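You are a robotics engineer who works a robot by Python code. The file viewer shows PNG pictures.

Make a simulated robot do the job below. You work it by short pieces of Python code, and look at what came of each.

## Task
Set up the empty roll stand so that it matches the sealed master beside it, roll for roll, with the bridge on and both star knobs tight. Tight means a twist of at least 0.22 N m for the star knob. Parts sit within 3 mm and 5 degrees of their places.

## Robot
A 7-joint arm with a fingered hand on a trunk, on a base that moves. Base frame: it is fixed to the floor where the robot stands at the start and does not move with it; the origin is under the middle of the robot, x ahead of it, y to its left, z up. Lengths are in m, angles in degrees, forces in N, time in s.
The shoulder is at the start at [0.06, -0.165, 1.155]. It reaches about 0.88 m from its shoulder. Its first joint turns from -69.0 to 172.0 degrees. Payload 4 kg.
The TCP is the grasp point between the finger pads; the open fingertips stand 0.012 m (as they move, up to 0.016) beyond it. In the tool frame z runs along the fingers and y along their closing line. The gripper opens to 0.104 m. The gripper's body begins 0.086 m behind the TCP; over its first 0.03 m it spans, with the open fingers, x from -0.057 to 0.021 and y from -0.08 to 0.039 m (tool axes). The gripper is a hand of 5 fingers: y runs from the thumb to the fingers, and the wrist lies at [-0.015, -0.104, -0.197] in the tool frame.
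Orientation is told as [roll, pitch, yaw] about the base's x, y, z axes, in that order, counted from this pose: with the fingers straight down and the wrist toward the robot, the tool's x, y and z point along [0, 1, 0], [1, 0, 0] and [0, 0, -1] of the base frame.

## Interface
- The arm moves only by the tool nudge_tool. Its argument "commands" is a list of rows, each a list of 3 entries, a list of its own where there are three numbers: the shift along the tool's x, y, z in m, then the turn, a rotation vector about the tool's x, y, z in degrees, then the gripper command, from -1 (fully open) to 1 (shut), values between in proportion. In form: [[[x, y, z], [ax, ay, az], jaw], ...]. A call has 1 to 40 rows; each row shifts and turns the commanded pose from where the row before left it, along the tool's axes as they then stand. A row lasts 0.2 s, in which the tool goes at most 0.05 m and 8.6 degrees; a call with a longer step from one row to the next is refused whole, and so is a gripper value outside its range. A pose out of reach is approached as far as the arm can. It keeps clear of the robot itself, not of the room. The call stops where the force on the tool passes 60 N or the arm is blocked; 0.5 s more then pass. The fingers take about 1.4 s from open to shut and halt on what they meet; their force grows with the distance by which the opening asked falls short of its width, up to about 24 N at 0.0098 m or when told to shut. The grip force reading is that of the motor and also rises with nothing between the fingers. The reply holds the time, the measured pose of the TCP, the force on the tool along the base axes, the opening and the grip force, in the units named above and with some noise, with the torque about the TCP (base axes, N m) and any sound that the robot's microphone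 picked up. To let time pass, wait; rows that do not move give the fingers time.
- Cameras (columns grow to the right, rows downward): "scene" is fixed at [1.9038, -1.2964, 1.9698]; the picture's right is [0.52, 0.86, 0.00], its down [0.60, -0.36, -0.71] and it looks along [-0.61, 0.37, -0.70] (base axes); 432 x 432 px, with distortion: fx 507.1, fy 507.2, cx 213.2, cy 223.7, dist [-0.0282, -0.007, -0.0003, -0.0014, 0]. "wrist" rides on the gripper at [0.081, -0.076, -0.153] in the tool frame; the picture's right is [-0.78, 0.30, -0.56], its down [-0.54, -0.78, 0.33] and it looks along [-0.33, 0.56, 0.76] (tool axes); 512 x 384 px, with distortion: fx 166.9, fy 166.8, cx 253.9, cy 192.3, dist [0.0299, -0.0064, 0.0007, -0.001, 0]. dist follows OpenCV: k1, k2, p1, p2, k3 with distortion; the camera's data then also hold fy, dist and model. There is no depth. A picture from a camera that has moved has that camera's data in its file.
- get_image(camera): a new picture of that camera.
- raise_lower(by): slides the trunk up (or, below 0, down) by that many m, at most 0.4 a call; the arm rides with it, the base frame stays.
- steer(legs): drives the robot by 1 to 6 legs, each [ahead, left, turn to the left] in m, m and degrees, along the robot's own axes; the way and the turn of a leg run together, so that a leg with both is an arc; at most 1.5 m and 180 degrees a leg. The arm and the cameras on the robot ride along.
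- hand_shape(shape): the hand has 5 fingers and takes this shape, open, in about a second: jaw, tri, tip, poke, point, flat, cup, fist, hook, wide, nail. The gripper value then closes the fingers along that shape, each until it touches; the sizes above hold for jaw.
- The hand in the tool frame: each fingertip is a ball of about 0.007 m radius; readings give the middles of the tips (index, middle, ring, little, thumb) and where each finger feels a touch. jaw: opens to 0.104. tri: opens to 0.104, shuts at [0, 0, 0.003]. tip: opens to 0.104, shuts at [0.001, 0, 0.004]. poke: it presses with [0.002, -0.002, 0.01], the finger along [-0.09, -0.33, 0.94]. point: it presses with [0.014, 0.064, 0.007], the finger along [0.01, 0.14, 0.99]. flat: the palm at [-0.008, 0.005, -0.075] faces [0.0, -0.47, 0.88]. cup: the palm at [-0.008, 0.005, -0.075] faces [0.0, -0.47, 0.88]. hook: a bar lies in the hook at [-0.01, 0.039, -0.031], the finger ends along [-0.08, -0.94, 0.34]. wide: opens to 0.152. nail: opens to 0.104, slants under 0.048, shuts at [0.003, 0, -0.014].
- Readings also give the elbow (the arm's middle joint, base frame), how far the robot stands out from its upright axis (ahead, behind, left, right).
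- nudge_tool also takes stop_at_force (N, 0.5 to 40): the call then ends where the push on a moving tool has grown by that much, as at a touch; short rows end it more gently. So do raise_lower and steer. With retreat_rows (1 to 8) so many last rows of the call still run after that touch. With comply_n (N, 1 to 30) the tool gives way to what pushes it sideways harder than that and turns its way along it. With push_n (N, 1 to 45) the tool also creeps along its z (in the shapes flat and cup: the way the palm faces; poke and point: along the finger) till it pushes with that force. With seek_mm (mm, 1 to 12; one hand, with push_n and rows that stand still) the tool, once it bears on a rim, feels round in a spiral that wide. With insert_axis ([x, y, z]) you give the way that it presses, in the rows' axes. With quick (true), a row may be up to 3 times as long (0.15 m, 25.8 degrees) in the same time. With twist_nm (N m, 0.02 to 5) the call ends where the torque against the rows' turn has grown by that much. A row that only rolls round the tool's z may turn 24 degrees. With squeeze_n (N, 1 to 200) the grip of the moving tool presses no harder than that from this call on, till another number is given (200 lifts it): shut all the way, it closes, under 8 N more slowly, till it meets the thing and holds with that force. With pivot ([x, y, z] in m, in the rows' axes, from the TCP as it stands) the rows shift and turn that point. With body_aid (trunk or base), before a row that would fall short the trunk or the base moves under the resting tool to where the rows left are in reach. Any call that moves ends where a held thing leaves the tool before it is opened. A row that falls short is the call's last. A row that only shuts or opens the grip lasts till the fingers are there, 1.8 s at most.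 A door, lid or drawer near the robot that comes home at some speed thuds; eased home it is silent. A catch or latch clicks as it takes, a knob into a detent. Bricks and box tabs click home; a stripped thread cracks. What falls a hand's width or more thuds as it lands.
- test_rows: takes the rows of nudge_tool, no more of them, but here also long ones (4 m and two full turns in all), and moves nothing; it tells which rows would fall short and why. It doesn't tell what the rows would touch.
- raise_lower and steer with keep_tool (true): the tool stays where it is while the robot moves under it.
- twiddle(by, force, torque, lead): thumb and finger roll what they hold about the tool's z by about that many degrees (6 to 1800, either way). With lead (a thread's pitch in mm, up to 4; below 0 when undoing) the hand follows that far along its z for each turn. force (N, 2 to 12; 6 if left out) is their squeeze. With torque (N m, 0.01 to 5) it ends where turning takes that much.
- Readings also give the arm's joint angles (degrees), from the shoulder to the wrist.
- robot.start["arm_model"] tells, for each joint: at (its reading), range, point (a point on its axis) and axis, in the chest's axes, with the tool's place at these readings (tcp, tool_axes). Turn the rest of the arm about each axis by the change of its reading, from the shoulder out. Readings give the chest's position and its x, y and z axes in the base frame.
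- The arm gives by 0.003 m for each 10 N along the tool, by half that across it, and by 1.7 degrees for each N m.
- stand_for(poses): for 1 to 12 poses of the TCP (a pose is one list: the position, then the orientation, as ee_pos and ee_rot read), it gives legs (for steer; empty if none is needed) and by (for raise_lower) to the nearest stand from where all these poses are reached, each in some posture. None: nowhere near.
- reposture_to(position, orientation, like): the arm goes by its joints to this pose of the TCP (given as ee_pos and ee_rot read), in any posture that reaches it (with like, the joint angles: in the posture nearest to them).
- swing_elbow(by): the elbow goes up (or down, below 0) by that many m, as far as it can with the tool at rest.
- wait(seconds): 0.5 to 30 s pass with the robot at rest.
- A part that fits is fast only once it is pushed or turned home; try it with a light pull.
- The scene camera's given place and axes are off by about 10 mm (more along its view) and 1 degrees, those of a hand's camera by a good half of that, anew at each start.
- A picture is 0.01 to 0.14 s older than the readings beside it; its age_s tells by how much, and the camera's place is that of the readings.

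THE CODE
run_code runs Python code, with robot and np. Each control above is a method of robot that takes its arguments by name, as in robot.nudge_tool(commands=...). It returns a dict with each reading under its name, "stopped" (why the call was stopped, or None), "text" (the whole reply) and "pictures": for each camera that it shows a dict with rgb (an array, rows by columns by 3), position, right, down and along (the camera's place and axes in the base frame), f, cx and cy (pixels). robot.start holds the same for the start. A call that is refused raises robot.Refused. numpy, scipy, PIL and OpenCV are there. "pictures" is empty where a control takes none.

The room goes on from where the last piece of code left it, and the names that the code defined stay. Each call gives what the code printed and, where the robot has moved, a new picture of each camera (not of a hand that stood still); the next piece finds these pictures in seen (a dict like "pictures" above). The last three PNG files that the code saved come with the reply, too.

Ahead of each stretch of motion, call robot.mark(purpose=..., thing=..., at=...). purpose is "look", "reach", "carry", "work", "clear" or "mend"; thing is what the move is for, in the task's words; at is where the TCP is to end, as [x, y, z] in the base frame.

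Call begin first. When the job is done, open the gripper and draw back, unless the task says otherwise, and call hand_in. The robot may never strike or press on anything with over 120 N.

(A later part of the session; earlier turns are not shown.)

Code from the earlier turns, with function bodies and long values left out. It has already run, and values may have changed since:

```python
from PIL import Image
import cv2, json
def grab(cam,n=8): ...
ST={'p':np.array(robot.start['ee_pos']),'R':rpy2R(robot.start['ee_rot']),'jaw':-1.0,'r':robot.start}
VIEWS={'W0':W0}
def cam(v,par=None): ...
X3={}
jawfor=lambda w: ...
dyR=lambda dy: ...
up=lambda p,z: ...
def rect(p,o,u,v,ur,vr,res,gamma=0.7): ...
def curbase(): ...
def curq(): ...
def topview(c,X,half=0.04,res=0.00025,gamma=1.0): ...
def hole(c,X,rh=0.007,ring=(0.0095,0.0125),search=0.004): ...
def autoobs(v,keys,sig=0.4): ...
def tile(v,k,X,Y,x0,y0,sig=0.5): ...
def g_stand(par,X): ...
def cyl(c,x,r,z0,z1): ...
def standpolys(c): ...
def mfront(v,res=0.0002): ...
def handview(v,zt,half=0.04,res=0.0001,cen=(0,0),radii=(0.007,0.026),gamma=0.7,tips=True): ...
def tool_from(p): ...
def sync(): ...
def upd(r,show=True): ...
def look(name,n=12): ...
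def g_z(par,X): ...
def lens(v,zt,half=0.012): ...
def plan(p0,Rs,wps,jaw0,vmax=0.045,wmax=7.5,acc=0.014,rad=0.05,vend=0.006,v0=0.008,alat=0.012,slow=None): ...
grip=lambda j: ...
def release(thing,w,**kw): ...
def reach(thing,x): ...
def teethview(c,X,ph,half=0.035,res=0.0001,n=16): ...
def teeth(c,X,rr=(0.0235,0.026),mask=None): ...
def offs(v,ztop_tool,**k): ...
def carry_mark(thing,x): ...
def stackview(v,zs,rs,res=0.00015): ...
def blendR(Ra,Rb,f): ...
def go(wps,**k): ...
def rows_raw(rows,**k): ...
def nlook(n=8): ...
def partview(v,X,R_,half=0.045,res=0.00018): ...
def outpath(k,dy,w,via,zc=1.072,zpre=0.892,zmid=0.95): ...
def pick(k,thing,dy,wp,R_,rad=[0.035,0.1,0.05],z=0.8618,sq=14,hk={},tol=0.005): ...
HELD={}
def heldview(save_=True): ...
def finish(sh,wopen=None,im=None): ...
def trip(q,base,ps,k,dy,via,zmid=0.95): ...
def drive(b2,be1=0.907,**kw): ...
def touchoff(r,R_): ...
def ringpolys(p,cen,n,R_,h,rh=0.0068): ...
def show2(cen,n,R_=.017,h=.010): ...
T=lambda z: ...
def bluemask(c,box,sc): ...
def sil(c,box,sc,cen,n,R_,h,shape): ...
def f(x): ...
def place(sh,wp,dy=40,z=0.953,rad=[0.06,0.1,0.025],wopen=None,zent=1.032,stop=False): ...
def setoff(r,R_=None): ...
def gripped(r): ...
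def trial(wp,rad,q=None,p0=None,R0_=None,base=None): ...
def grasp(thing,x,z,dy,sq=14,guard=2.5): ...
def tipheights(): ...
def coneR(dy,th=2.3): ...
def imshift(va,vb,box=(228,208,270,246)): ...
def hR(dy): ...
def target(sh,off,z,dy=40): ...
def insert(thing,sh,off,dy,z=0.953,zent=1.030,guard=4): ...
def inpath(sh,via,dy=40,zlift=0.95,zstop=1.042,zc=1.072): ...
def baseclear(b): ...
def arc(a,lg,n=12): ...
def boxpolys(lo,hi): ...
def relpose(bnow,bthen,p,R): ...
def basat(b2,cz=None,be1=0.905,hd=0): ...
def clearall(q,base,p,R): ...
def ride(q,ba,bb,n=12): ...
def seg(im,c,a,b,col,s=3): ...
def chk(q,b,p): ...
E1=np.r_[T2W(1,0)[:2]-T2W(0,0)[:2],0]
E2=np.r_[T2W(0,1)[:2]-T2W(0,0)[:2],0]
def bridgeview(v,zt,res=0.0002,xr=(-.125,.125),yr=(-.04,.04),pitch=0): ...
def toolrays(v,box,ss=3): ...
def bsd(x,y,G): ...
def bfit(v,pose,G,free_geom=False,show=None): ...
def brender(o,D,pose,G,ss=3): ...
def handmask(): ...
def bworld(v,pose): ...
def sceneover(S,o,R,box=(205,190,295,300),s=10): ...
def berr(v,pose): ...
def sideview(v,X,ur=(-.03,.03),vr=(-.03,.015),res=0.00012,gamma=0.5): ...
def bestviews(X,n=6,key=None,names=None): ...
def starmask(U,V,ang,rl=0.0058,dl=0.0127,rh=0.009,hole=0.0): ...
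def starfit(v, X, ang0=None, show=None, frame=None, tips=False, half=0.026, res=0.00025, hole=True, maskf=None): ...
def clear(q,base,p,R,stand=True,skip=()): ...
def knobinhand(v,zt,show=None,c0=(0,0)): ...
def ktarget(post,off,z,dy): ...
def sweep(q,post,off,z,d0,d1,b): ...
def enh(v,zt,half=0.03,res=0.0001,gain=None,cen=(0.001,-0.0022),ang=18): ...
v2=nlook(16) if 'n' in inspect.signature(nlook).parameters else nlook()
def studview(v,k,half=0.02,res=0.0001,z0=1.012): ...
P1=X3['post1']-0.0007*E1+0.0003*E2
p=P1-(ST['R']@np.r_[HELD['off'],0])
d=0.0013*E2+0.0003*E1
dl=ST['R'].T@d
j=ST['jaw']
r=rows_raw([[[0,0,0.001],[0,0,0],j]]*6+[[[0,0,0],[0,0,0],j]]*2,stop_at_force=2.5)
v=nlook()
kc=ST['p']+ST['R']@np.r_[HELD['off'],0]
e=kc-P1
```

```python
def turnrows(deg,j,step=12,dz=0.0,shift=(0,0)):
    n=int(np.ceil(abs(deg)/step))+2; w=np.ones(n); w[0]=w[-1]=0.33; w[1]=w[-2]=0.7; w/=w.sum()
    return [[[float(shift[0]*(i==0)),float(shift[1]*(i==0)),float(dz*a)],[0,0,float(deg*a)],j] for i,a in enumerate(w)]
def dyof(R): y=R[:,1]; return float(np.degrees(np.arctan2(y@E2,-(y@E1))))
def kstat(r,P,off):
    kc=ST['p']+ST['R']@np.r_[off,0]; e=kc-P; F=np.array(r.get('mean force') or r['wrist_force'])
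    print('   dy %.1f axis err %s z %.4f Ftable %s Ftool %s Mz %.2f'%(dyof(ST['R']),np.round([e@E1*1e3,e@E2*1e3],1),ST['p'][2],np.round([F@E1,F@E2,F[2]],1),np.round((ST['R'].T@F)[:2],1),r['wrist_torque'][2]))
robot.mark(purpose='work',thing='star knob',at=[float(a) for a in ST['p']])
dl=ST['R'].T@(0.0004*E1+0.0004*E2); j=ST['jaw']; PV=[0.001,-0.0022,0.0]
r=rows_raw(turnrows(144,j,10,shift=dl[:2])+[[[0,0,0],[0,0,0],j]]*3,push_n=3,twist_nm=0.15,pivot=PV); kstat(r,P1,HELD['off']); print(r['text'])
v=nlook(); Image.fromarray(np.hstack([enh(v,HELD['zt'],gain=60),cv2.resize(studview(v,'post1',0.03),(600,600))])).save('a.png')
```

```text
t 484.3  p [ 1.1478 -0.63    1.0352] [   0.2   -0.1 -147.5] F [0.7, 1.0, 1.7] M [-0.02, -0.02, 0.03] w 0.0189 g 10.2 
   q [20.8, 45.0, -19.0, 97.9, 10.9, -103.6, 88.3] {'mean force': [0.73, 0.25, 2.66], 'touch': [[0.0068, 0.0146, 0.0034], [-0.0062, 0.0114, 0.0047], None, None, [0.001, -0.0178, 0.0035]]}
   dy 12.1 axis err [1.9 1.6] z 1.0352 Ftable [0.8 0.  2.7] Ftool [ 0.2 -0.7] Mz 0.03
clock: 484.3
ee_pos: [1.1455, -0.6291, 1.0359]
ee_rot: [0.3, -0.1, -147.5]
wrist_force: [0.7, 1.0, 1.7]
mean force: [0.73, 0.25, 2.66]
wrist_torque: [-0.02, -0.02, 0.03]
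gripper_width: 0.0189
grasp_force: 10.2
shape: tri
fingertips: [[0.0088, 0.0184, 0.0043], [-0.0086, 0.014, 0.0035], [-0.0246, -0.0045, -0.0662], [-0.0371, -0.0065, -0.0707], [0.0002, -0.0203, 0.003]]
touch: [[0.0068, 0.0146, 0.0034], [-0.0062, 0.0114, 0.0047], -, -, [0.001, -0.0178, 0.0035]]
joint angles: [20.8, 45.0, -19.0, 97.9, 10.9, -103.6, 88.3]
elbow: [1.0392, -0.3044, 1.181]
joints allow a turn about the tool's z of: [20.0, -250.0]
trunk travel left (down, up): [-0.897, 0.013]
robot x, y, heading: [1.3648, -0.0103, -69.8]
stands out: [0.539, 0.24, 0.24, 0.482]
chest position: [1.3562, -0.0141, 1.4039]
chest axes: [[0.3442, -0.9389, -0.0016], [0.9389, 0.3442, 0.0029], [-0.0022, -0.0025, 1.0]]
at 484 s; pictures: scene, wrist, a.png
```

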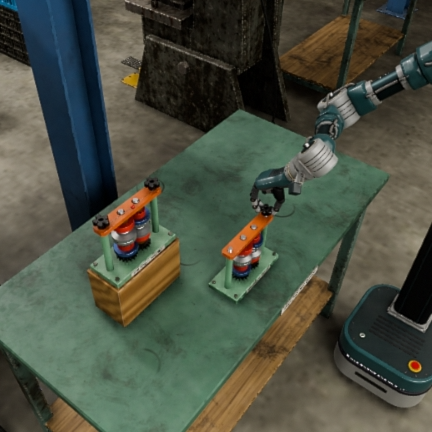

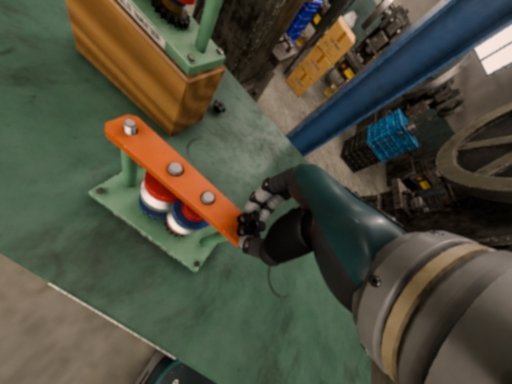

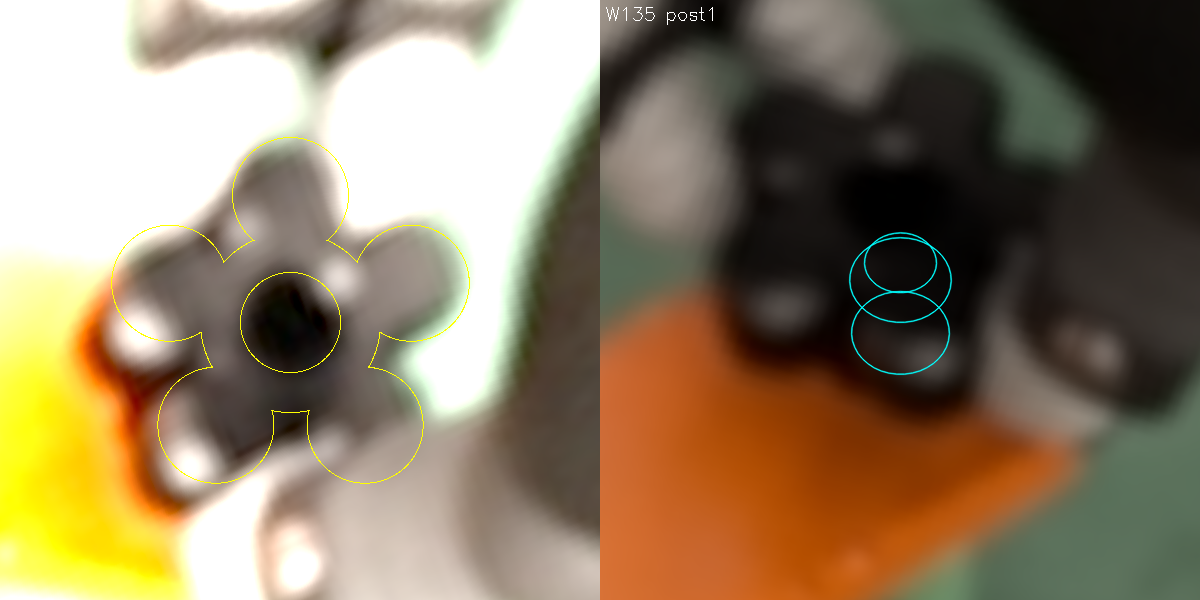

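```python
Z0=[[0,0,0],[0,0,0]]
def stroke(deg=144,dz=0.0006,sq=9,tw=0.12,wo=0.048,step=14,back=18,shift=(0,0),dz0=0.0,degback=None):
    jo=jawfor(wo)
    r=rows_raw(grip(jo)+turnrows(-(degback or deg),jo,back,dz=dz0,shift=shift)+[Z0+[jo]]+grip(1.0),pivot=PV,squeeze_n=sq)
    if r['stopped'] or r['grasp_force']<2: 
        if not r['stopped']: r=rows_raw(grip(1.0)*2,squeeze_n=sq)
        if r['stopped'] or r['grasp_force']<2: print('NO GRIP'); return None
    kstat(r,P1,HELD['off'])
    r=rows_raw(turnrows(deg,1.0,step,dz=dz)+[Z0+[1.0]]*2,pivot=PV,twist_nm=tw); kstat(r,P1,HELD['off'])
    ex=[l for l in r['text'].split('\n') if 'sound' in l or 'heard' in l or 'crack' in l or 'click' in l]
    if ex: print(ex)
    return r
r=stroke(dz0=-0.0005)
v=nlook(); Image.fromarray(np.hstack([enh(v,HELD['zt'],gain=60),cv2.resize(studview(v,'post1',0.03),(600,600))])).save('a.png')
```

```text
t 489.4  p [ 1.1509 -0.6296  1.0356] [-0.3 -0.1 -3.6] F [0.4, -0.7, 0.0] M [-0.02, -0.02, 0.04] w 0.0236 g 4.2 
   q [29.4, 60.3, -25.6, 69.8, 99.3, -77.1, -77.1] {'mean force': [-0.16, 0.04, -0.01], 'touch': [[0.0057, 0.0138, 0.005], [-0.0055, 0.0092, 0.0041], None, None, [0.0008, -0.0182, 0.003]]}
   dy 156.0 axis err [ 1. -0.] z 1.0356 Ftable [-0.1 -0.1 -0. ] Ftool [ 0.  -0.2] Mz 0.04
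t 492.6  p [ 1.147  -0.6293  1.0344] [   0.1    0.1 -147.5] F [-1.6, -0.5, 0.0] M [-0.02, -0.01, 0.06] w 0.024 g 5.7 
   q [21.8, 47.1, -22.0, 97.9, 13.5, -103.0, 90.7] {'mean force': [-0.57, -0.43, -0.1], 'touch': [[0.0058, 0.0154, 0.0038], [-0.0074, 0.0099, 0.0025], None, None, [0.002, -0.0173, 0.0036]]}
   dy 12.1 axis err [1.4 0.7] z 1.0344 Ftable [-0.7  0.2 -0.1] Ftool [0.1 0.7] Mz 0.06
at 493 s; pictures: scene, wrist, a.png
```

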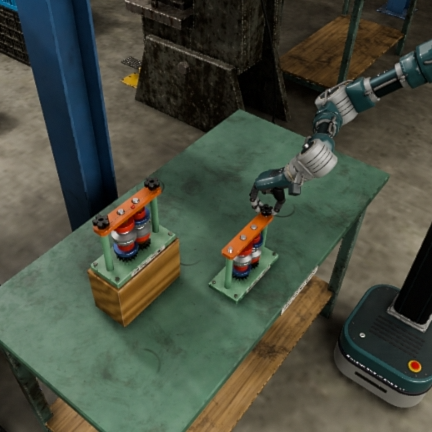

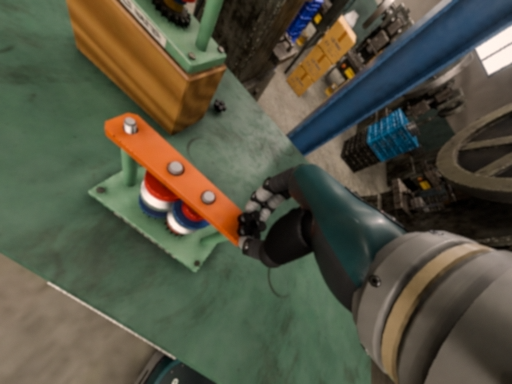

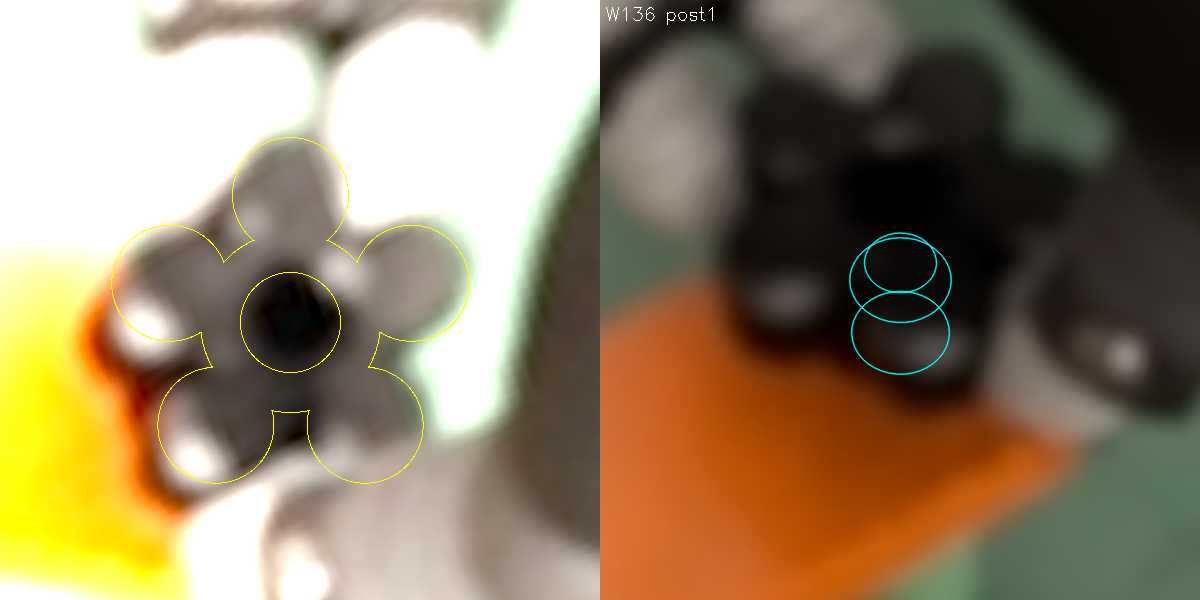

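```python
r=rows_raw([[[0,0,-0.001],[0,0,0],1.0]]*2+[Z0+[1.0]]*3); kstat(r,P1,HELD['off'])
v=nlook(); Image.fromarray(np.hstack([enh(v,HELD['zt'],gain=60),cv2.resize(studview(v,'post1',0.03),(600,600))])).save('a.png')
```

```text
t 494.0  p [ 1.1453 -0.6301  1.0342] [   0.1    0.  -147.3] F [-1.2, -0.4, -3.7] M [-0.04, 0.04, 0.0] w 0.0226 g 8.9 
   q [21.8, 47.1, -22.0, 98.1, 13.5, -103.2, 90.7] {'mean force': [-1.46, -0.27, -3.82], 'touch': [[0.0055, 0.015, 0.0046], [-0.0082, 0.0104, 0.0038], None, None, [0.0011, -0.0172, 0.0029]]}
   dy 12.2 axis err [-0.4  0.8] z 1.0342 Ftable [-1.5 -0.3 -3.8] Ftool [-0.6  1.4] Mz 0.00
at 494 s; pictures: scene, wrist, a.png
```

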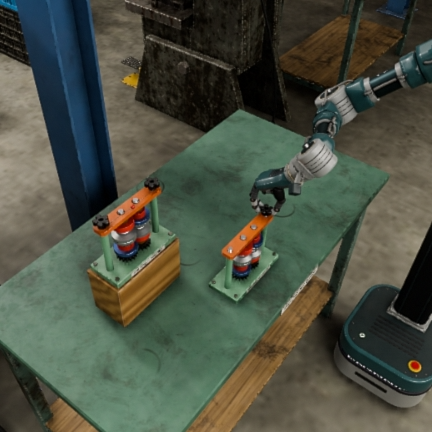

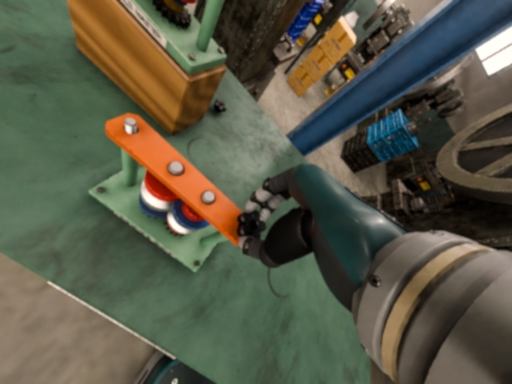

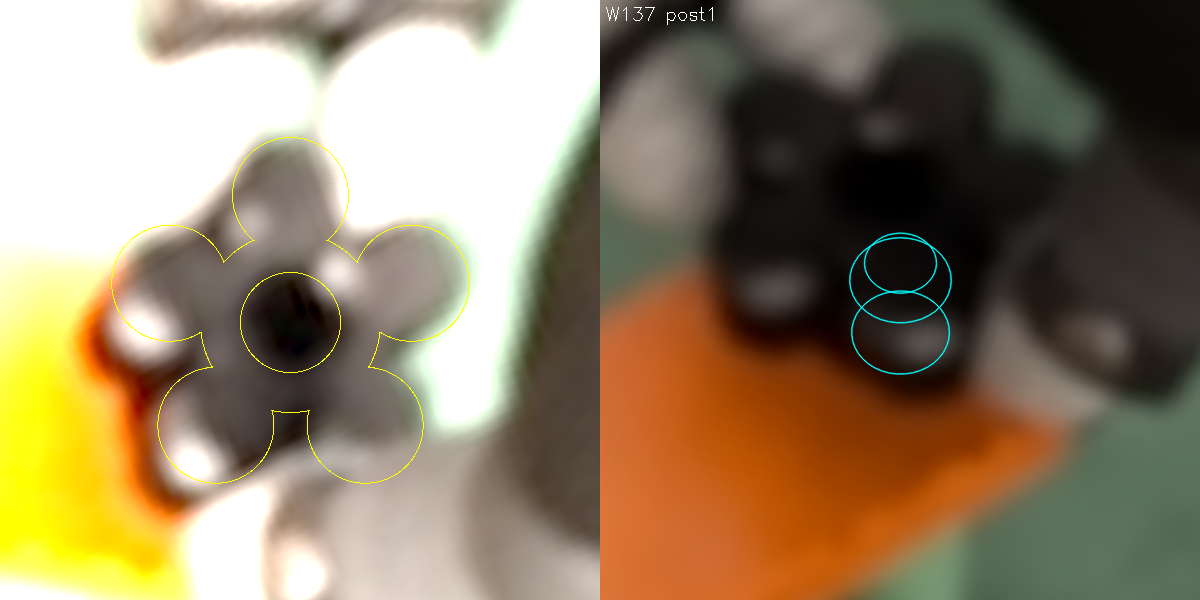

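```python
NS=2; rows_raw(grip(jawfor(0.048)))
for i in range(4):
    r=stroke(dz0=0.0018 if i==0 else 0,back=20,step=16)
    if r is None or r['stopped']: break
    NS+=1
    if abs(r['mean force'][2])>4.5 or curq()[1]>58: print('CHECK'); break
print(NS); v=nlook(); Image.fromarray(np.hstack([enh(v,HELD['zt'],gain=60),cv2.resize(studview(v,'post1',0.03),(600,600))])).save('a.png')
```

```text
t 495.9  p [ 1.1458 -0.6298  1.0344] [   0.1    0.1 -147.3] F [0.2, -0.1, 0.2] M [-0.03, 0.01, 0.01] w 0.0477 g 0.0 
   q [21.9, 47.1, -21.9, 97.9, 13.5, -103.1, 90.6] {'mean force': [-0.5, -0.08, -0.7]}
t 500.2  p [ 1.1493 -0.6299  1.0348] [-0.2 -0.1 -3.4] F [0.9, -0.8, -0.7] M [0.01, 0.01, 0.04] w 0.0248 g 6.2 
   q [30.0, 60.8, -27.1, 69.5, 100.3, -76.5, -77.6] {'mean force': [0.09, -0.2, -0.07], 'touch': [[0.0063, 0.015, 0.0035], [-0.0046, 0.0141, 0.0032], None, None, [0.0011, -0.0173, 0.0028]]}
   dy 156.2 axis err [-0.6 -0.3] z 1.0348 Ftable [ 0.   0.2 -0.1] Ftool [-0.2  0.1] Mz 0.04
t 503.2  p [ 1.1464 -0.6299  1.0356] [   0.1   -0.5 -147.5] F [0.1, -1.6, 2.0] M [-0.03, 0.03, 0.06] w 0.0235 g 6.8 
   q [22.0, 47.7, -23.2, 97.9, 13.8, -102.7, 91.6] {'mean force': [1.27, -0.12, 1.08], 'touch': [[0.007, 0.015, 0.004], [-0.0054, 0.0118, 0.0029], None, None, [0.0015, -0.0177, 0.0035]]}
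   dy 12.1 axis err [0.7 1. ] z 1.0356 Ftable [1.1 0.6 1.1] Ftool [ 0.8 -1. ] Mz 0.06
t 508.5  p [ 1.1515 -0.6292  1.0343] [ 0.1  0.1 -3.3] F [1.7, 0.7, -0.5] M [-0.04, 0.03, 0.01] w 0.0267 g 2.8 
   q [31.3, 61.3, -29.6, 69.1, 101.5, -75.8, -77.8] {'mean force': [0.25, 0.17, -0.15], 'touch': [[0.005, 0.0147, 0.0038], [-0.0039, 0.0125, 0.0037], None, None, None]}
   dy 156.3 axis err [ 1.7 -0.2] z 1.0343 Ftable [ 0.3 -0.1 -0.2] Ftool [0.2 0.2] Mz 0.01
t 511.6  p [ 1.1468 -0.6297  1.0335] [  -0.    -0.5 -147.1] F [-1.5, 0.1, 0.0] M [-0.01, 0.02, 0.07] w 0.0224 g 6.3 
   q [23.4, 49.3, -25.8, 97.8, 15.8, -102.3, 93.2] {'mean force': [-0.81, 1.12, 0.03], 'touch': [[0.007, 0.0147, 0.004], [-0.0053, 0.0116, 0.0031], None, None, [0.0009, -0.0175, 0.0034]]}
   dy 12.5 axis err [1.1 0.9] z 1.0335 Ftable [-0.4 -1.3  0. ] Ftool [-1.4  0.1] Mz 0.07
t 517.1  p [ 1.1506 -0.6298  1.0331] [-0.   0.1 -3.3] F [-0.3, 0.3, -0.4] M [-0.02, -0.01, 0.01] w 0.0245 g 6.2 
   q [31.4, 61.5, -30.3, 69.0, 101.9, -75.4, -78.1] {'mean force': [0.05, -0.04, 0.22], 'touch': [[0.0049, 0.0152, 0.0044], [-0.0038, 0.0127, 0.0036], None, None, [0.0002, -0.0178, 0.0029]]}
   dy 156.3 axis err [0.6 0.1] z 1.0331 Ftable [0.  0.1 0.2] Ftool [-0.   0.1] Mz 0.01
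t 519.9  p [ 1.1478 -0.6296  1.033 ] [   0.3   -0.3 -147. ] F [1.2, -1.7, -0.2] M [-0.04, 0.02, 0.0] w 0.0236 g 9.3 
   q [23.7, 50.6, -27.1, 98.1, 17.2, -101.4, 94.6] {'mean force': [0.97, -1.09, -0.21], 'touch': [[0.0061, 0.0152, 0.0028], [-0.0048, 0.0118, 0.003], None, None, [0.0004, -0.0172, 0.003]]}
   dy 12.6 axis err [2.1 1.2] z 1.0330 Ftable [ 0.5  1.4 -0.2] Ftool [ 1.4 -0.2] Mz 0.00
t 525.0  p [ 1.1503 -0.6296  1.0325] [-0.2 -0.1 -3.4] F [1.3, 0.4, 1.3] M [0.0, 0.01, -0.02] w 0.0256 g 0.4 
   q [32.5, 62.7, -33.1, 69.3, 104.0, -73.8, -78.4] {'mean force': [0.22, 0.4, -0.06], 'touch': [[0.0045, 0.0151, 0.0051], [-0.0038, 0.0118, 0.0038], None, None, None]}
t 525.9  p [ 1.1501 -0.6297  1.0326] [-0.2 -0.1 -3.4] F [0.8, -0.5, -0.5] M [-0.02, 0.0, 0.02] w 0.0222 g 5.8 
   q [32.5, 62.7, -33.1, 69.3, 104.0, -73.8, -78.4] {'mean force': [0.67, -0.09, -0.12], 'touch': [[0.006, 0.0146, 0.0038], [-0.0047, 0.0116, 0.0036], None, None, [0.0014, -0.0171, 0.003]]}
   dy 156.2 axis err [ 0.3 -0.2] z 1.0326 Ftable [ 0.6  0.3 -0.1] Ftool [-0.   0.7] Mz 0.02
t 529.1  p [ 1.1463 -0.6296  1.0312] [   0.1   -0.  -147.3] F [1.0, -1.1, 2.9] M [-0.02, -0.03, 0.02] w 0.0233 g 8.8 
   q [25.1, 51.8, -29.5, 97.7, 19.1, -101.0, 96.1] {'mean force': [1.15, -1.23, 1.43], 'touch': [[0.0063, 0.0146, 0.0037], [-0.0057, 0.0111, 0.0035], None, None, [0.0012, -0.0169, 0.0034]]}
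   dy 12.3 axis err [0.7 0.7] z 1.0312 Ftable [0.6 1.6 1.4] Ftool [ 1.7 -0.3] Mz 0.02
6
at 529 s; pictures: scene, wrist, a.png
```

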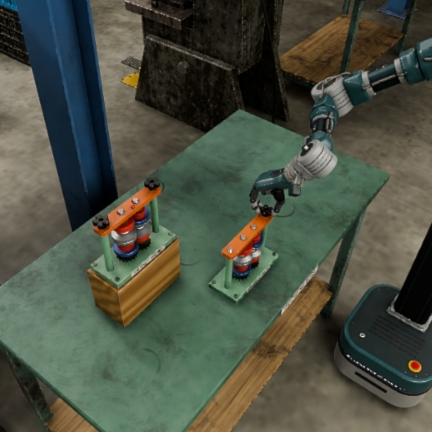

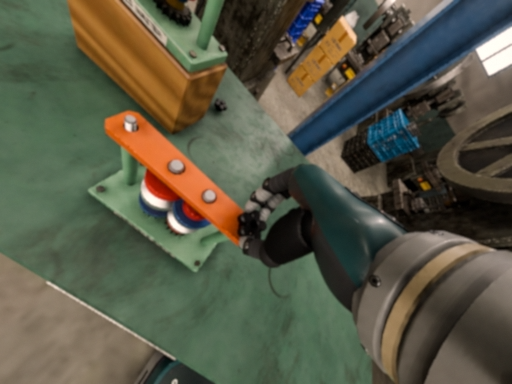

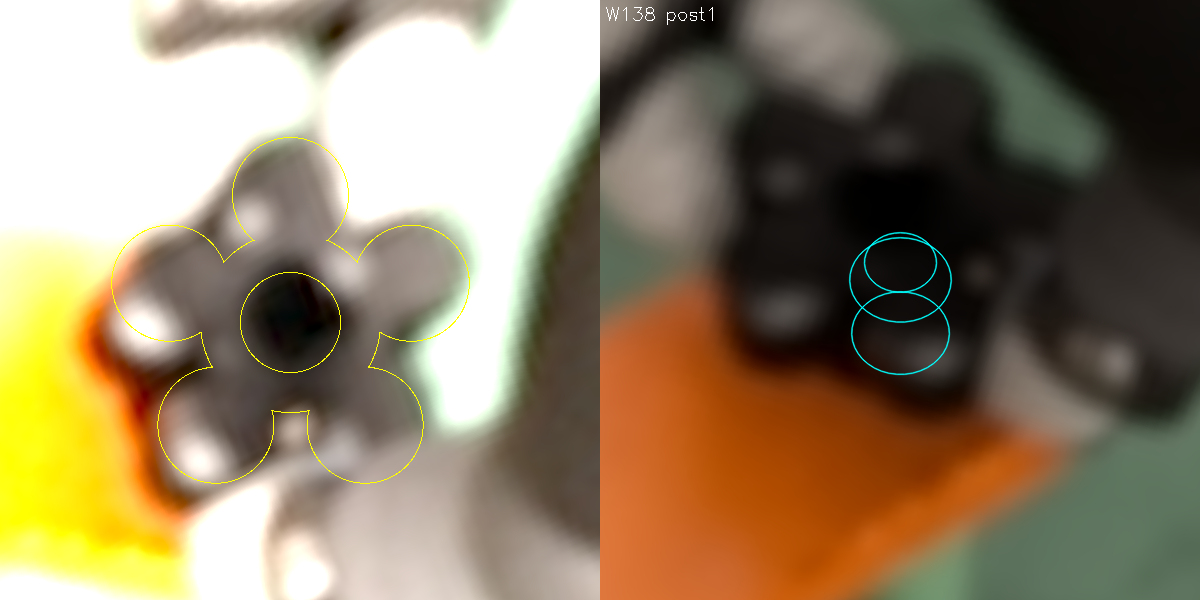

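```python
print(sweep(curq(),'post1',HELD['off'],1.031,12,156,curbase()))
rows_raw(grip(jawfor(0.048))); r=upd(robot.swing_elbow(by=-0.04)); print(sweep(curq(),'post1',HELD['off'],1.031,12,156,curbase()))
def stroke(deg=144,dz=0.0006,sq=9,tw=0.12,wo=0.048,step=16,back=20,shift=(0,0),dz0=0.0,degback=None):
    jo=jawfor(wo); pre=grip(jo) if abs(ST['jaw']-jo)>0.02 else []
    r=rows_raw(pre+turnrows(-(degback or deg),jo,back,dz=dz0,shift=shift)+grip(1.0),pivot=PV,squeeze_n=sq)
    if not r['stopped'] and r['grasp_force']<1.5: r=rows_raw(grip(1.0),squeeze_n=sq)
    if r['stopped'] or r['grasp_force']<1.5: print('NO GRIP'); return None
    kstat(r,P1,HELD['off'])
    r=rows_raw(turnrows(deg,1.0,step,dz=dz)+[Z0+[1.0]]*2,pivot=PV,twist_nm=tw); kstat(r,P1,HELD['off'])
    ex=[l for l in r['text'].split('\n') if 'sound' in l or 'heard' in l or 'crack' in l or 'click' in l]
    if ex: print(ex)
    return r
print(ST['jaw'],jawfor(0.048))
for i in range(4):
    r=stroke(step=14)
    if r is None or r['stopped']: break
    NS+=1
    if abs(r['mean force'][2])>4.5 or curq()[1]>58: print('CHECK'); break
print(NS); v=nlook(); Image.fromarray(np.hstack([enh(v,HELD['zt'],gain=60),cv2.resize(studview(v,'post1',0.03),(600,600))])).save('a.png')
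```

```text
(array([ 32.5204,  61.8305, -32.893 ,  67.3971, 103.8898, -74.3637, -79.3463]), 'j2max 75 j6 -100..-37 j4 67..103 maxstep 18')
t 530.9  p [ 1.1458 -0.6298  1.0311] [   0.1   -0.  -147.3] F [0.4, -0.3, 0.7] M [0.0, 0.0, -0.02] w 0.0471 g 0.0 
   q [25.2, 51.8, -29.6, 97.6, 19.0, -101.1, 96.0] {'mean force': [0.4, -0.59, 0.74]}
t 531.7  p [ 1.1463 -0.6296  1.0311] [   0.1    0.1 -147.3] F [-0.7, -0.6, -0.5] M [0.01, 0.02, -0.02] w 0.0475 g 0.0 
   q [19.9, 43.8, -17.5, 97.5, 9.7, -103.2, 86.9] {}
(array([ 28.3499,  58.5443, -23.3865,  67.7088,  97.8697, -78.245 , -78.5467]), 'j2max 69 j6 -102..-44 j4 67..103 maxstep 16')
0.07692307692307687 0.07692307692307687
t 535.5  p [ 1.1506 -0.6306  1.0316] [-0.  -0.  -3.3] F [1.7, 0.2, -0.1] M [0.01, 0.0, 0.01] w 0.0261 g 0.4 
   q [29.2, 59.2, -24.8, 68.6, 98.4, -77.8, -78.0] {'touch': [[0.0057, 0.0151, 0.0038], [-0.0084, 0.0105, 0.0032], None, None, None]}
t 536.3  p [ 1.1502 -0.6306  1.0314] [-0.  -0.1 -3.3] F [0.7, -0.3, -0.3] M [0.0, -0.02, 0.03] w 0.0249 g 6.0 
   q [29.2, 59.2, -24.7, 68.5, 98.4, -77.8, -78.0] {'mean force': [0.4, 0.21, 0.09], 'touch': [[0.0057, 0.016, 0.0041], [-0.0078, 0.0096, 0.0041], None, None, [0.0006, -0.0166, 0.0033]]}
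   dy 156.3 axis err [0.  0.7] z 1.0314 Ftable [ 0.4 -0.1  0.1] Ftool [0.2 0.4] Mz 0.03
t 539.4  p [ 1.1467 -0.6297  1.0312] [   0.3   -0.1 -146.8] F [0.2, -1.4, 0.3] M [0.01, 0.01, 0.07] w 0.0252 g 9.0 
   q [20.4, 45.9, -20.1, 97.9, 11.8, -102.3, 89.2] {'mean force': [0.34, -0.01, -0.16], 'touch': [[0.0052, 0.0159, 0.0027], [-0.0083, 0.0103, 0.0023], None, None, [-0.0002, -0.017, 0.0027]]}
   dy 12.8 axis err [1.  0.9] z 1.0312 Ftable [ 0.3  0.1 -0.2] Ftool [ 0.2 -0.3] Mz 0.07
t 544.6  p [ 1.1521 -0.6292  1.0306] [-0.2  0.2 -3.1] F [2.1, -1.4, 0.3] M [-0.02, -0.04, 0.01] w 0.0252 g 7.2 
   q [30.0, 60.4, -27.4, 69.2, 100.0, -76.3, -77.9] {'touch': [None, [-0.0055, 0.0104, 0.0049], None, None, [0.0028, -0.019, 0.0035]]}
   dy 156.5 axis err [2.3 0. ] z 1.0306 Ftable [1.5 2.  0.3] Ftool [-1.3  2.2] Mz 0.01
t 548.2  p [ 1.1459 -0.6289  1.0303] [  -0.    -0.2 -147.2] F [-0.6, -1.9, 1.1] M [-0.03, 0.0, 0.01] w 0.0229 g 8.5 
   q [22.4, 48.5, -24.3, 97.6, 14.9, -102.0, 92.3] {'mean force': [-0.13, -1.61, 1.65], 'touch': [[0.0072, 0.0157, 0.0042], [-0.0079, 0.0098, 0.0043], None, None, [-0.0001, -0.0166, 0.0039]]}
   dy 12.4 axis err [ 0.6 -0.1] z 1.0303 Ftable [-0.7  1.5  1.6] Ftool [1.3 1. ] Mz 0.01
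t 553.5  p [ 1.15   -0.6303  1.029 ] [-0.2 -0.1 -3.2] F [0.2, -1.0, -0.7] M [0.0, 0.03, 0.01] w 0.0247 g 6.1 
   q [31.3, 61.5, -30.5, 68.7, 102.3, -75.0, -78.7] {'touch': [[0.0061, 0.0164, 0.0042], [-0.0037, 0.0141, 0.0038], None, None, [0.0025, -0.0168, 0.0033]]}
   dy 156.4 axis err [-0.1  0.3] z 1.0290 Ftable [-0.2  1.  -0.7] Ftool [-1.   0.3] Mz 0.01
t 556.6  p [ 1.1461 -0.6297  1.0301] [   0.1   -0.1 -147. ] F [1.2, -1.3, -0.1] M [-0.02, 0.01, 0.01] w 0.0223 g 6.4 
   q [23.7, 50.5, -27.3, 97.7, 17.4, -101.2, 94.6] {'mean force': [1.19, -0.44, -0.68], 'touch': [[0.0063, 0.0158, 0.0043], [-0.005, 0.0121, 0.0038], None, None, [0.0013, -0.0167, 0.003]]}
   dy 12.6 axis err [0.4 0.7] z 1.0301 Ftable [ 1.   0.8 -0.7] Ftool [ 1.  -0.8] Mz 0.01
t 561.9  p [ 1.1499 -0.6297  1.0291] [-0.3  0.2 -2.9] F [-0.8, 0.7, 0.4] M [-0.02, 0.01, 0.02] w 0.0267 g 8.8 
   q [32.8, 62.3, -33.6, 68.6, 103.7, -74.1, -78.9] {'touch': [[0.004, 0.0168, 0.004], [-0.0039, 0.0137, 0.0047], None, None, [0.0, -0.0181, 0.0036]]}
   dy 156.7 axis err [ 0.  -0.2] z 1.0291 Ftable [-0.5 -0.9  0.4] Ftool [ 0.7 -0.8] Mz 0.02
t 565.1  p [ 1.1463 -0.6296  1.029 ] [   0.6   -0.3 -147.1] F [2.2, 2.2, -0.7] M [0.01, 0.01, 0.01] w 0.0245 g 9.2 
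   q [25.4, 52.5, -31.3, 97.5, 19.6, -99.8, 97.6] {'mean force': [1.7, 2.02, -0.04], 'touch': [[0.0058, 0.0162, 0.0042], [-0.0054, 0.0133, 0.0033], None, None, [0.0001, -0.0165, 0.0034]]}
   dy 12.5 axis err [0.7 0.7] z 1.0290 Ftable [ 2.3 -1.3 -0. ] Ftool [-0.8 -2.5] Mz 0.01
10
at 565 s; pictures: scene, wrist, a.png
```

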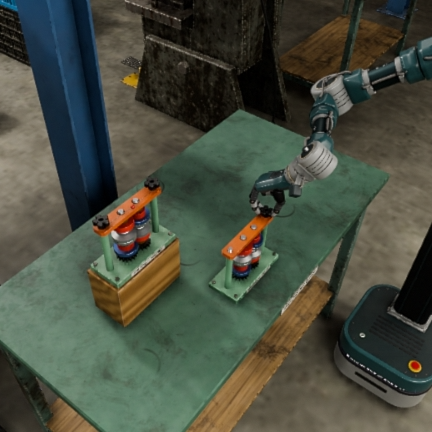

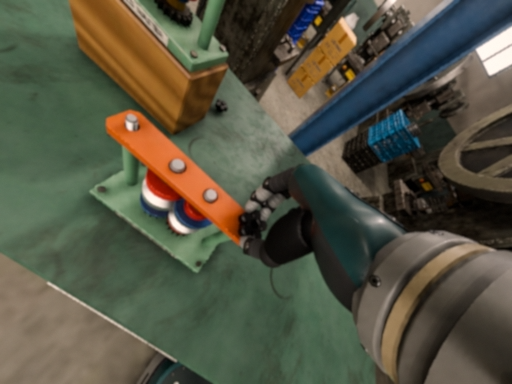

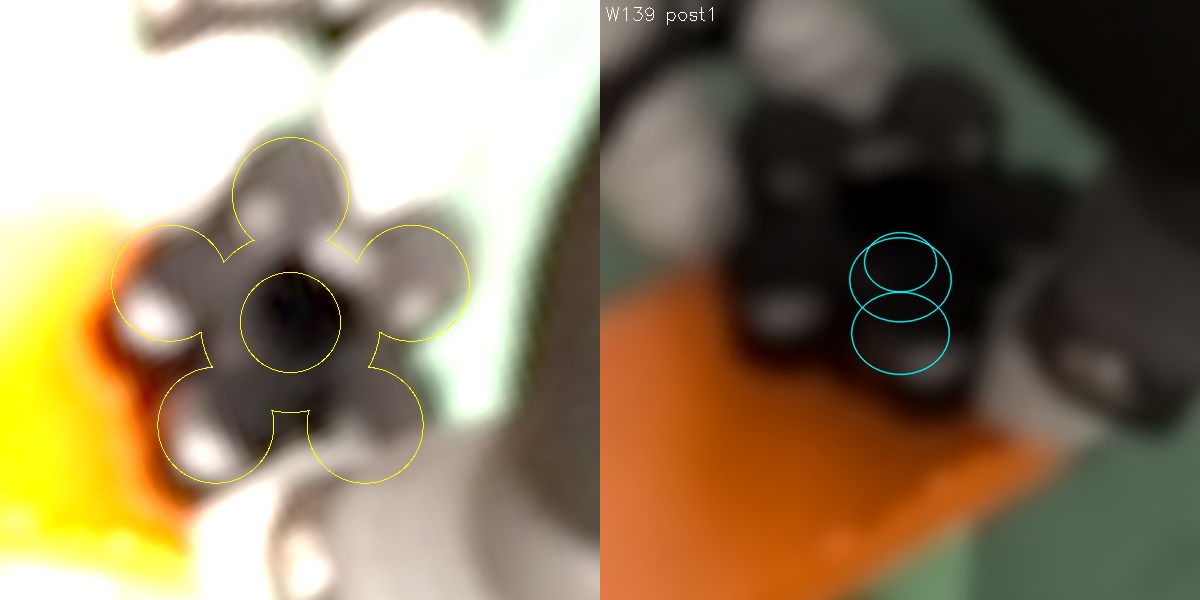

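```python
def blob(v,X,rad,bright=True,zplane=None,chan=2):
    c=cam(v); X=np.array(X,float)
    for it in range(5):
        res=0.0002; half=rad*1.5; im=rect(c,X,E1,-E2,(-half,half),(-half,half),res,1.0).astype(float); n=im.shape[0]
        U,V=np.meshgrid(np.arange(im.shape[1])*res-half,half-np.arange(n)*res); L=im[...,chan]; m=np.hypot(U,V)<rad*1.4
        lo,hi=np.percentile(L[m],[10,90]); w=np.clip((L-lo)/(hi-lo)*2.5-0.5,0,1)*m
        X=X+E1*(w*U).sum()/w.sum()-E2*(w*V).sum()/w.sum()
    return X
def knobz(v,post,refs,zg):
    c=cam(v); errs=[blob(v,up(X3[k],z),rd)-up(X3[k],z) for k,z,rd in refs]; e=errs[0]
    X,a=starfit(v,up(X3[post],zg)); X=X-e; d=X-c['position']; h=d[:2]/np.linalg.norm(d[:2]); ex=(X-X3[post])[:2]
    z=zg+(ex@h)*(-d[2])/np.linalg.norm(d[:2]); return round(z,4),round((ex@np.array([-h[1],h[0]]))*1e3,1),[np.round([x@E1*1e3,x@E2*1e3],1) for x in errs]
for vn in ('W135','W136','W137','W138','W139'):
    print(vn,np.round(VIEWS[vn]['tcp'][2],4),knobz(vn,'post1',[('sh1',1.0155,0.007),('sh2',1.0155,0.007)],VIEWS[vn]['tcp'][2]+0.0027))
VIEWS['Sb']=grab('scene',12); c=cam('Sb')
ims=[]
for X,zb in ((X3['post1'],1.012),(X3['mk1'],1.163)):
    im=sideview('Sb',up(X,zb+0.01),(-.035,.035),(-.035,.04),0.00012,0.6); ims.append(im)
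Image.fromarray(np.hstack(ims)).save('a.png')
```

```text
W135 1.0352 (np.float64(1.0353), np.float64(-0.9), [array([0.8, 1.1]), array([0.9, 1.3])])
W136 1.0344 (np.float64(1.0354), np.float64(-0.4), [array([-0.1,  0.2]), array([0. , 0.5])])
W137 1.0342 (np.float64(1.0349), np.float64(-0.5), [array([-1.7,  0.3]), array([-1.6,  0.4])])
W138 1.0312 (np.float64(1.0328), np.float64(-0.4), [array([-0.8,  0.3]), array([-0.9,  0.7])])
W139 1.029 (np.float64(1.0307), np.float64(-1.0), [array([-1.5,  0. ]), array([-1.5,  0.5])])
at 565 s; pictures: a.png
```

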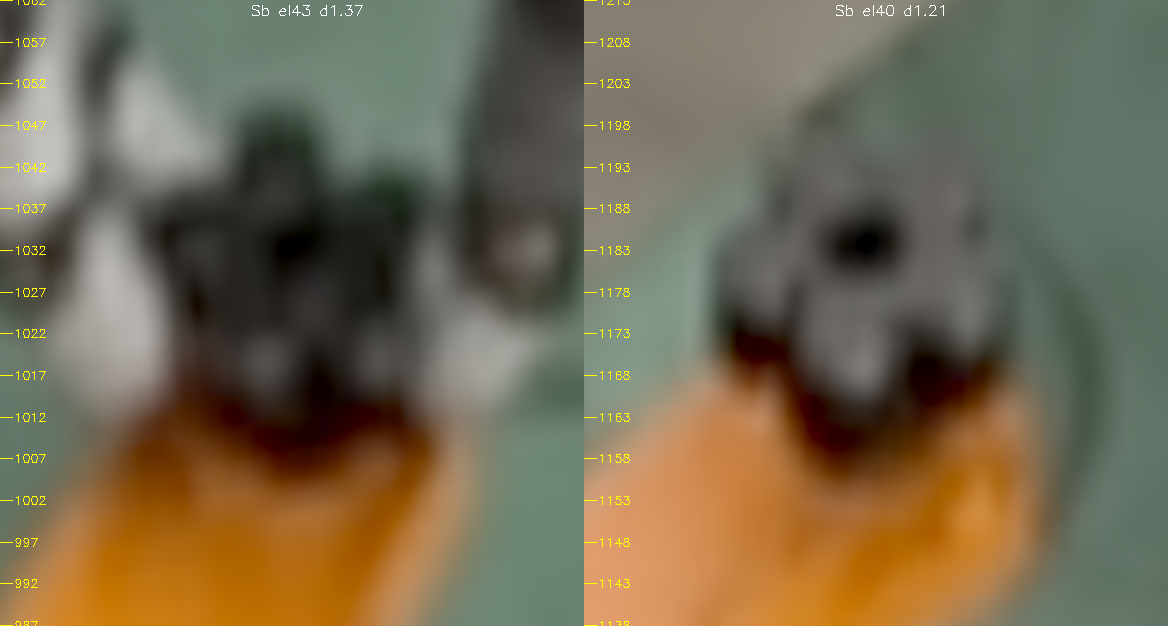

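```python
for i in range(3):
    r=stroke(step=9,dz=0.0005,sq=12,tw=0.12)
    if r is None or r['stopped']: break
    NS+=1
    if abs(r['mean force'][2])>4.5 or curq()[1]>58 or abs(r['wrist_torque'][2])>0.1: print('CHECK'); break
print(NS); print(r['text']); v=nlook(); Image.fromarray(np.hstack([enh(v,HELD['zt'],gain=60),cv2.resize(studview(v,'post1',0.03),(600,600))])).save('a.png')
```

```text
t 570.4  p [ 1.1505 -0.6299  1.0296] [-0.   0.2 -2.9] F [-0.4, -1.3, -0.2] M [-0.03, -0.04, 0.01] w 0.0232 g 7.9 
   q [34.2, 63.2, -36.6, 68.5, 105.5, -72.8, -79.4] {'touch': [[0.0059, 0.016, 0.0039], [-0.0037, 0.0128, 0.0034], None, None, [0.0009, -0.017, 0.0031]]}
   dy 156.7 axis err [0.5 0.1] z 1.0296 Ftable [-0.8  1.1 -0.2] Ftool [-1.3 -0.3] Mz 0.01
t 572.4 stopped in row 7: the torque grew by the amount asked; the commanded pose is now the measured one p [ 1.1484 -0.6312  1.0288] [ -0.1  -0.3 -48.3] F [-0.4, 0.3, 0.0] M [0.01, 0.02, 0.14] w 0.0216 g 12.2 
   q [21.2, 75.5, -38.0, 90.5, 87.0, -38.2, -18.5] {'touch': [[0.0057, 0.0148, 0.0044], [-0.008, 0.0105, 0.0038], None, None, [0.0008, -0.0172, 0.0031]]}
   dy 111.3 axis err [-0.2 -0. ] z 1.0288 Ftable [-0.3 -0.4  0. ] Ftool [-0.1 -0.5] Mz 0.14
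10
clock: 572.4
ee_pos: [1.1487, -0.6304, 1.03]
ee_rot: [0.0, -0.2, -48.3]
wrist_force: [-0.4, 0.3, 0.0]
wrist_torque: [0.01, 0.02, 0.14]
gripper_width: 0.0216
grasp_force: 12.2
shape: tri
fingertips: [[0.009, 0.0189, 0.0044], [-0.0099, 0.0146, 0.0038], [-0.0245, -0.0047, -0.065], [-0.0368, -0.0066, -0.07], [-0.0012, -0.0206, 0.0033]]
touch: [[0.0057, 0.0148, 0.0044], [-0.008, 0.0105, 0.0038], -, -, [0.0008, -0.0172, 0.0031]]
joint angles: [21.2, 75.5, -38.0, 90.5, 87.0, -38.2, -18.5]
elbow: [0.933, -0.2826, 1.3196]
joints allow a turn about the tool's z of: [180.0, -150.0]
trunk travel left (down, up): [-0.899, 0.011]
robot x, y, heading: [1.3648, -0.0103, -69.8]
stands out: [0.566, 0.24, 0.24, 0.56]
chest position: [1.3546, -0.0145, 1.4044]
chest axes: [[0.3442, -0.9389, -0.0016], [0.9389, 0.3442, 0.0042], [-0.0034, -0.0029, 1.0]]
stopped in row 7: the torque grew by the amount asked; the commanded pose is now the measured one
at 572 s; pictures: scene, wrist, a.png
```

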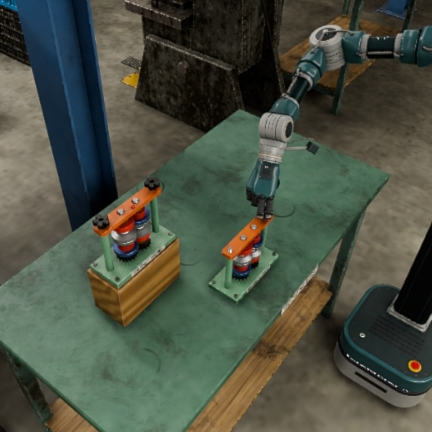

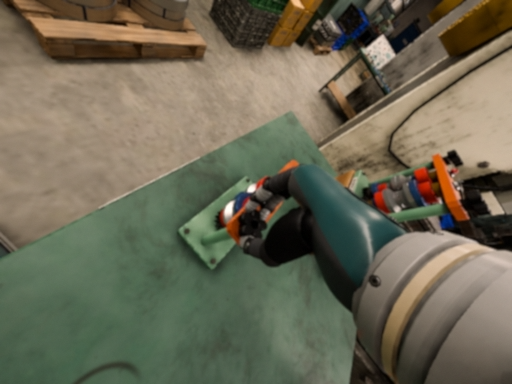

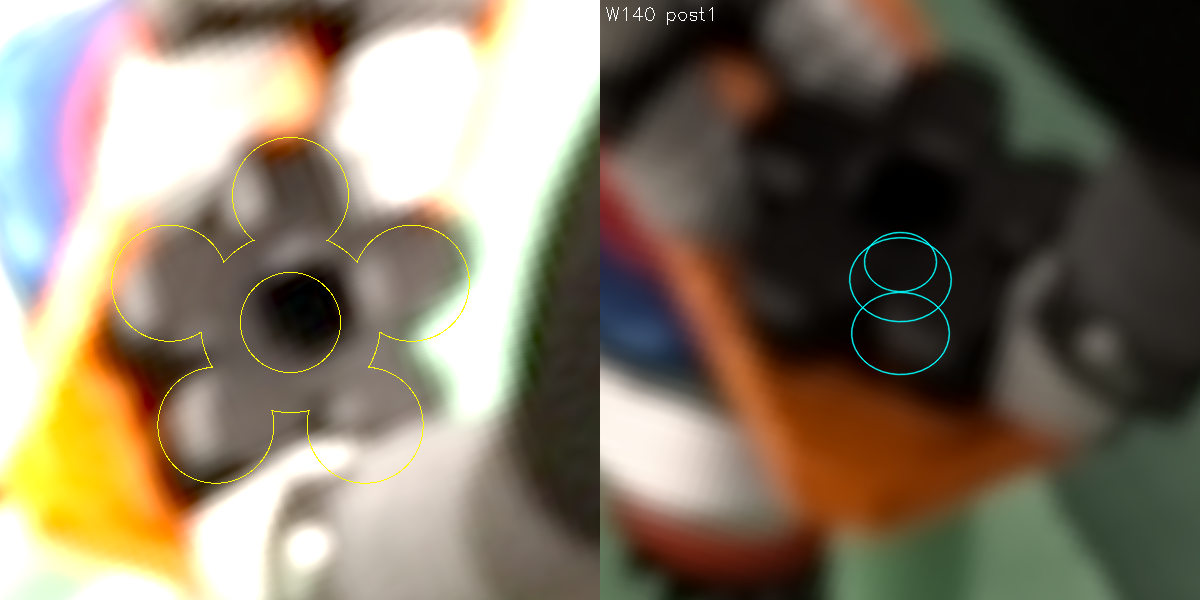

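```python
def meanM(n=10):
    a=[]
    for i in range(n):
        g=robot.get_image(camera='scene')
        if 'wrist_torque' not in g: return None
        a.append(g['wrist_torque'])
    return np.round(np.mean(a,0),3),np.round(np.std(a,0),3)
m0=meanM(); print(m0)
r=rows_raw(grip(1.0)+[[[0,0,0],[0,0,2.0],1.0]]*14,pivot=PV,twist_nm=0.16,squeeze_n=22); kstat(r,P1,HELD['off']); print(meanM(),r['fingertips']); print([l for l in r['text'].split('\n') if 'sound' in l or 'heard' in l])
v=nlook(); Image.fromarray(enh(v,HELD['zt'],gain=60)).save('a.png')
```

```text
None
t 576.9 stopped in row 10: the torque grew by the amount asked; the commanded pose is now the measured one p [ 1.1485 -0.63    1.029 ] [  0.2  -0.2 -63. ] F [-1.0, -1.0, 0.3] M [0.0, 0.04, 0.22] w 0.0189 g 22.4 
   q [19.6, 76.8, -38.5, 96.0, 67.3, -36.7, 12.4] {'touch': [[0.0041, 0.0163, 0.0043], [-0.0075, 0.0106, 0.0045], None, None, [0.0015, -0.0153, 0.0028]]}
   dy 96.6 axis err [ 1. -1.] z 1.0290 Ftable [-1.3  0.6  0.3] Ftool [-1.3  0.4] Mz 0.22
None [[0.0075, 0.0203, 0.004], [-0.0099, 0.0146, 0.0038], [-0.0245, -0.0047, -0.065], [-0.0368, -0.0066, -0.07], [-0.0001, -0.0191, 0.0033]]
[]
at 577 s; pictures: scene, wrist, a.png
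```

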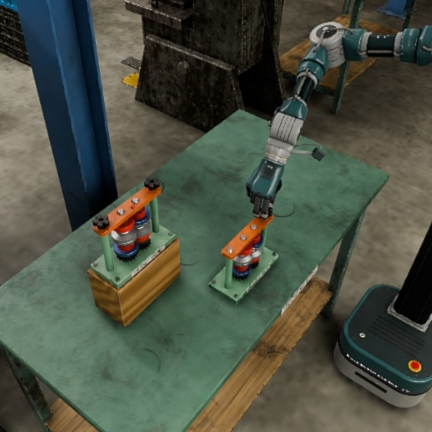

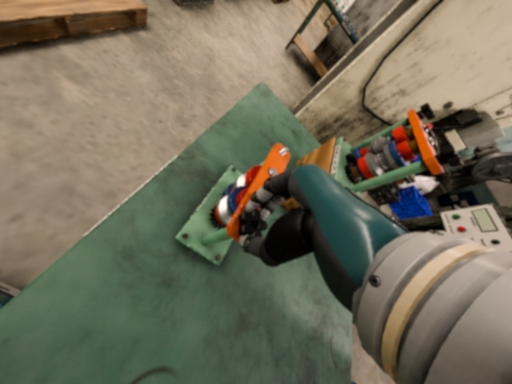

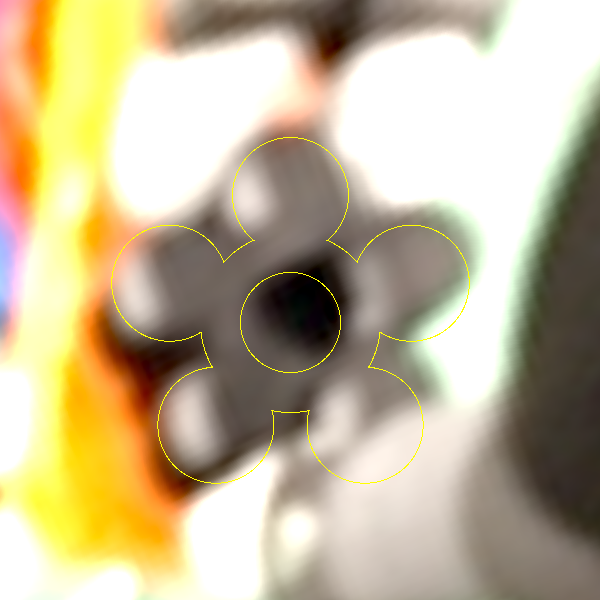

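```python
def tighten(goal=0.32,maxdeg=30,stepdeg=8):
    tot=0
    while tot<maxdeg:
        r=rows_raw([[[0,0,0],[0,0,stepdeg/4],1.0]]*4,pivot=PV,twist_nm=0.2); tot+=stepdeg
        m=[r['wrist_torque'][2]]; print('   turned',tot,'dy %.1f'%dyof(ST['R']),'Mz',m,[l for l in r['text'].split('\n') if 'sound' in l or 'heard' in l or 'crack' in l])
        if m[0]>=goal or r['stopped']: break
    return r
r=tighten(0.31,24,7)
ms=[robot.wait(seconds=0.5)['wrist_torque'][2] for i in range(2)]; print(ms, ST['r']['fingertips'])
v=nlook(); Image.fromarray(enh(v,HELD['zt'],gain=60)).save('a.png')
```

```text
t 578.2  p [ 1.1479 -0.6307  1.0276] [  0.1  -0.2 -69.8] F [-0.9, 1.5, -0.3] M [-0.01, -0.03, 0.32] w 0.0188 g 21.7 
   q [18.4, 76.4, -37.5, 98.1, 57.7, -38.9, 26.3] {'touch': [[0.0045, 0.0155, 0.0038], [-0.0085, 0.0108, 0.0034], None, None, [0.0011, -0.0171, 0.003]]}
   turned 7 dy 89.8 Mz [0.32] []
[0.3, 0.27] [[0.0075, 0.0203, 0.004], [-0.0099, 0.0146, 0.0038], [-0.0245, -0.0047, -0.065], [-0.0368, -0.0066, -0.07], [-0.0001, -0.0191, 0.0033]]
at 579 s; pictures: scene, wrist, a.png
```

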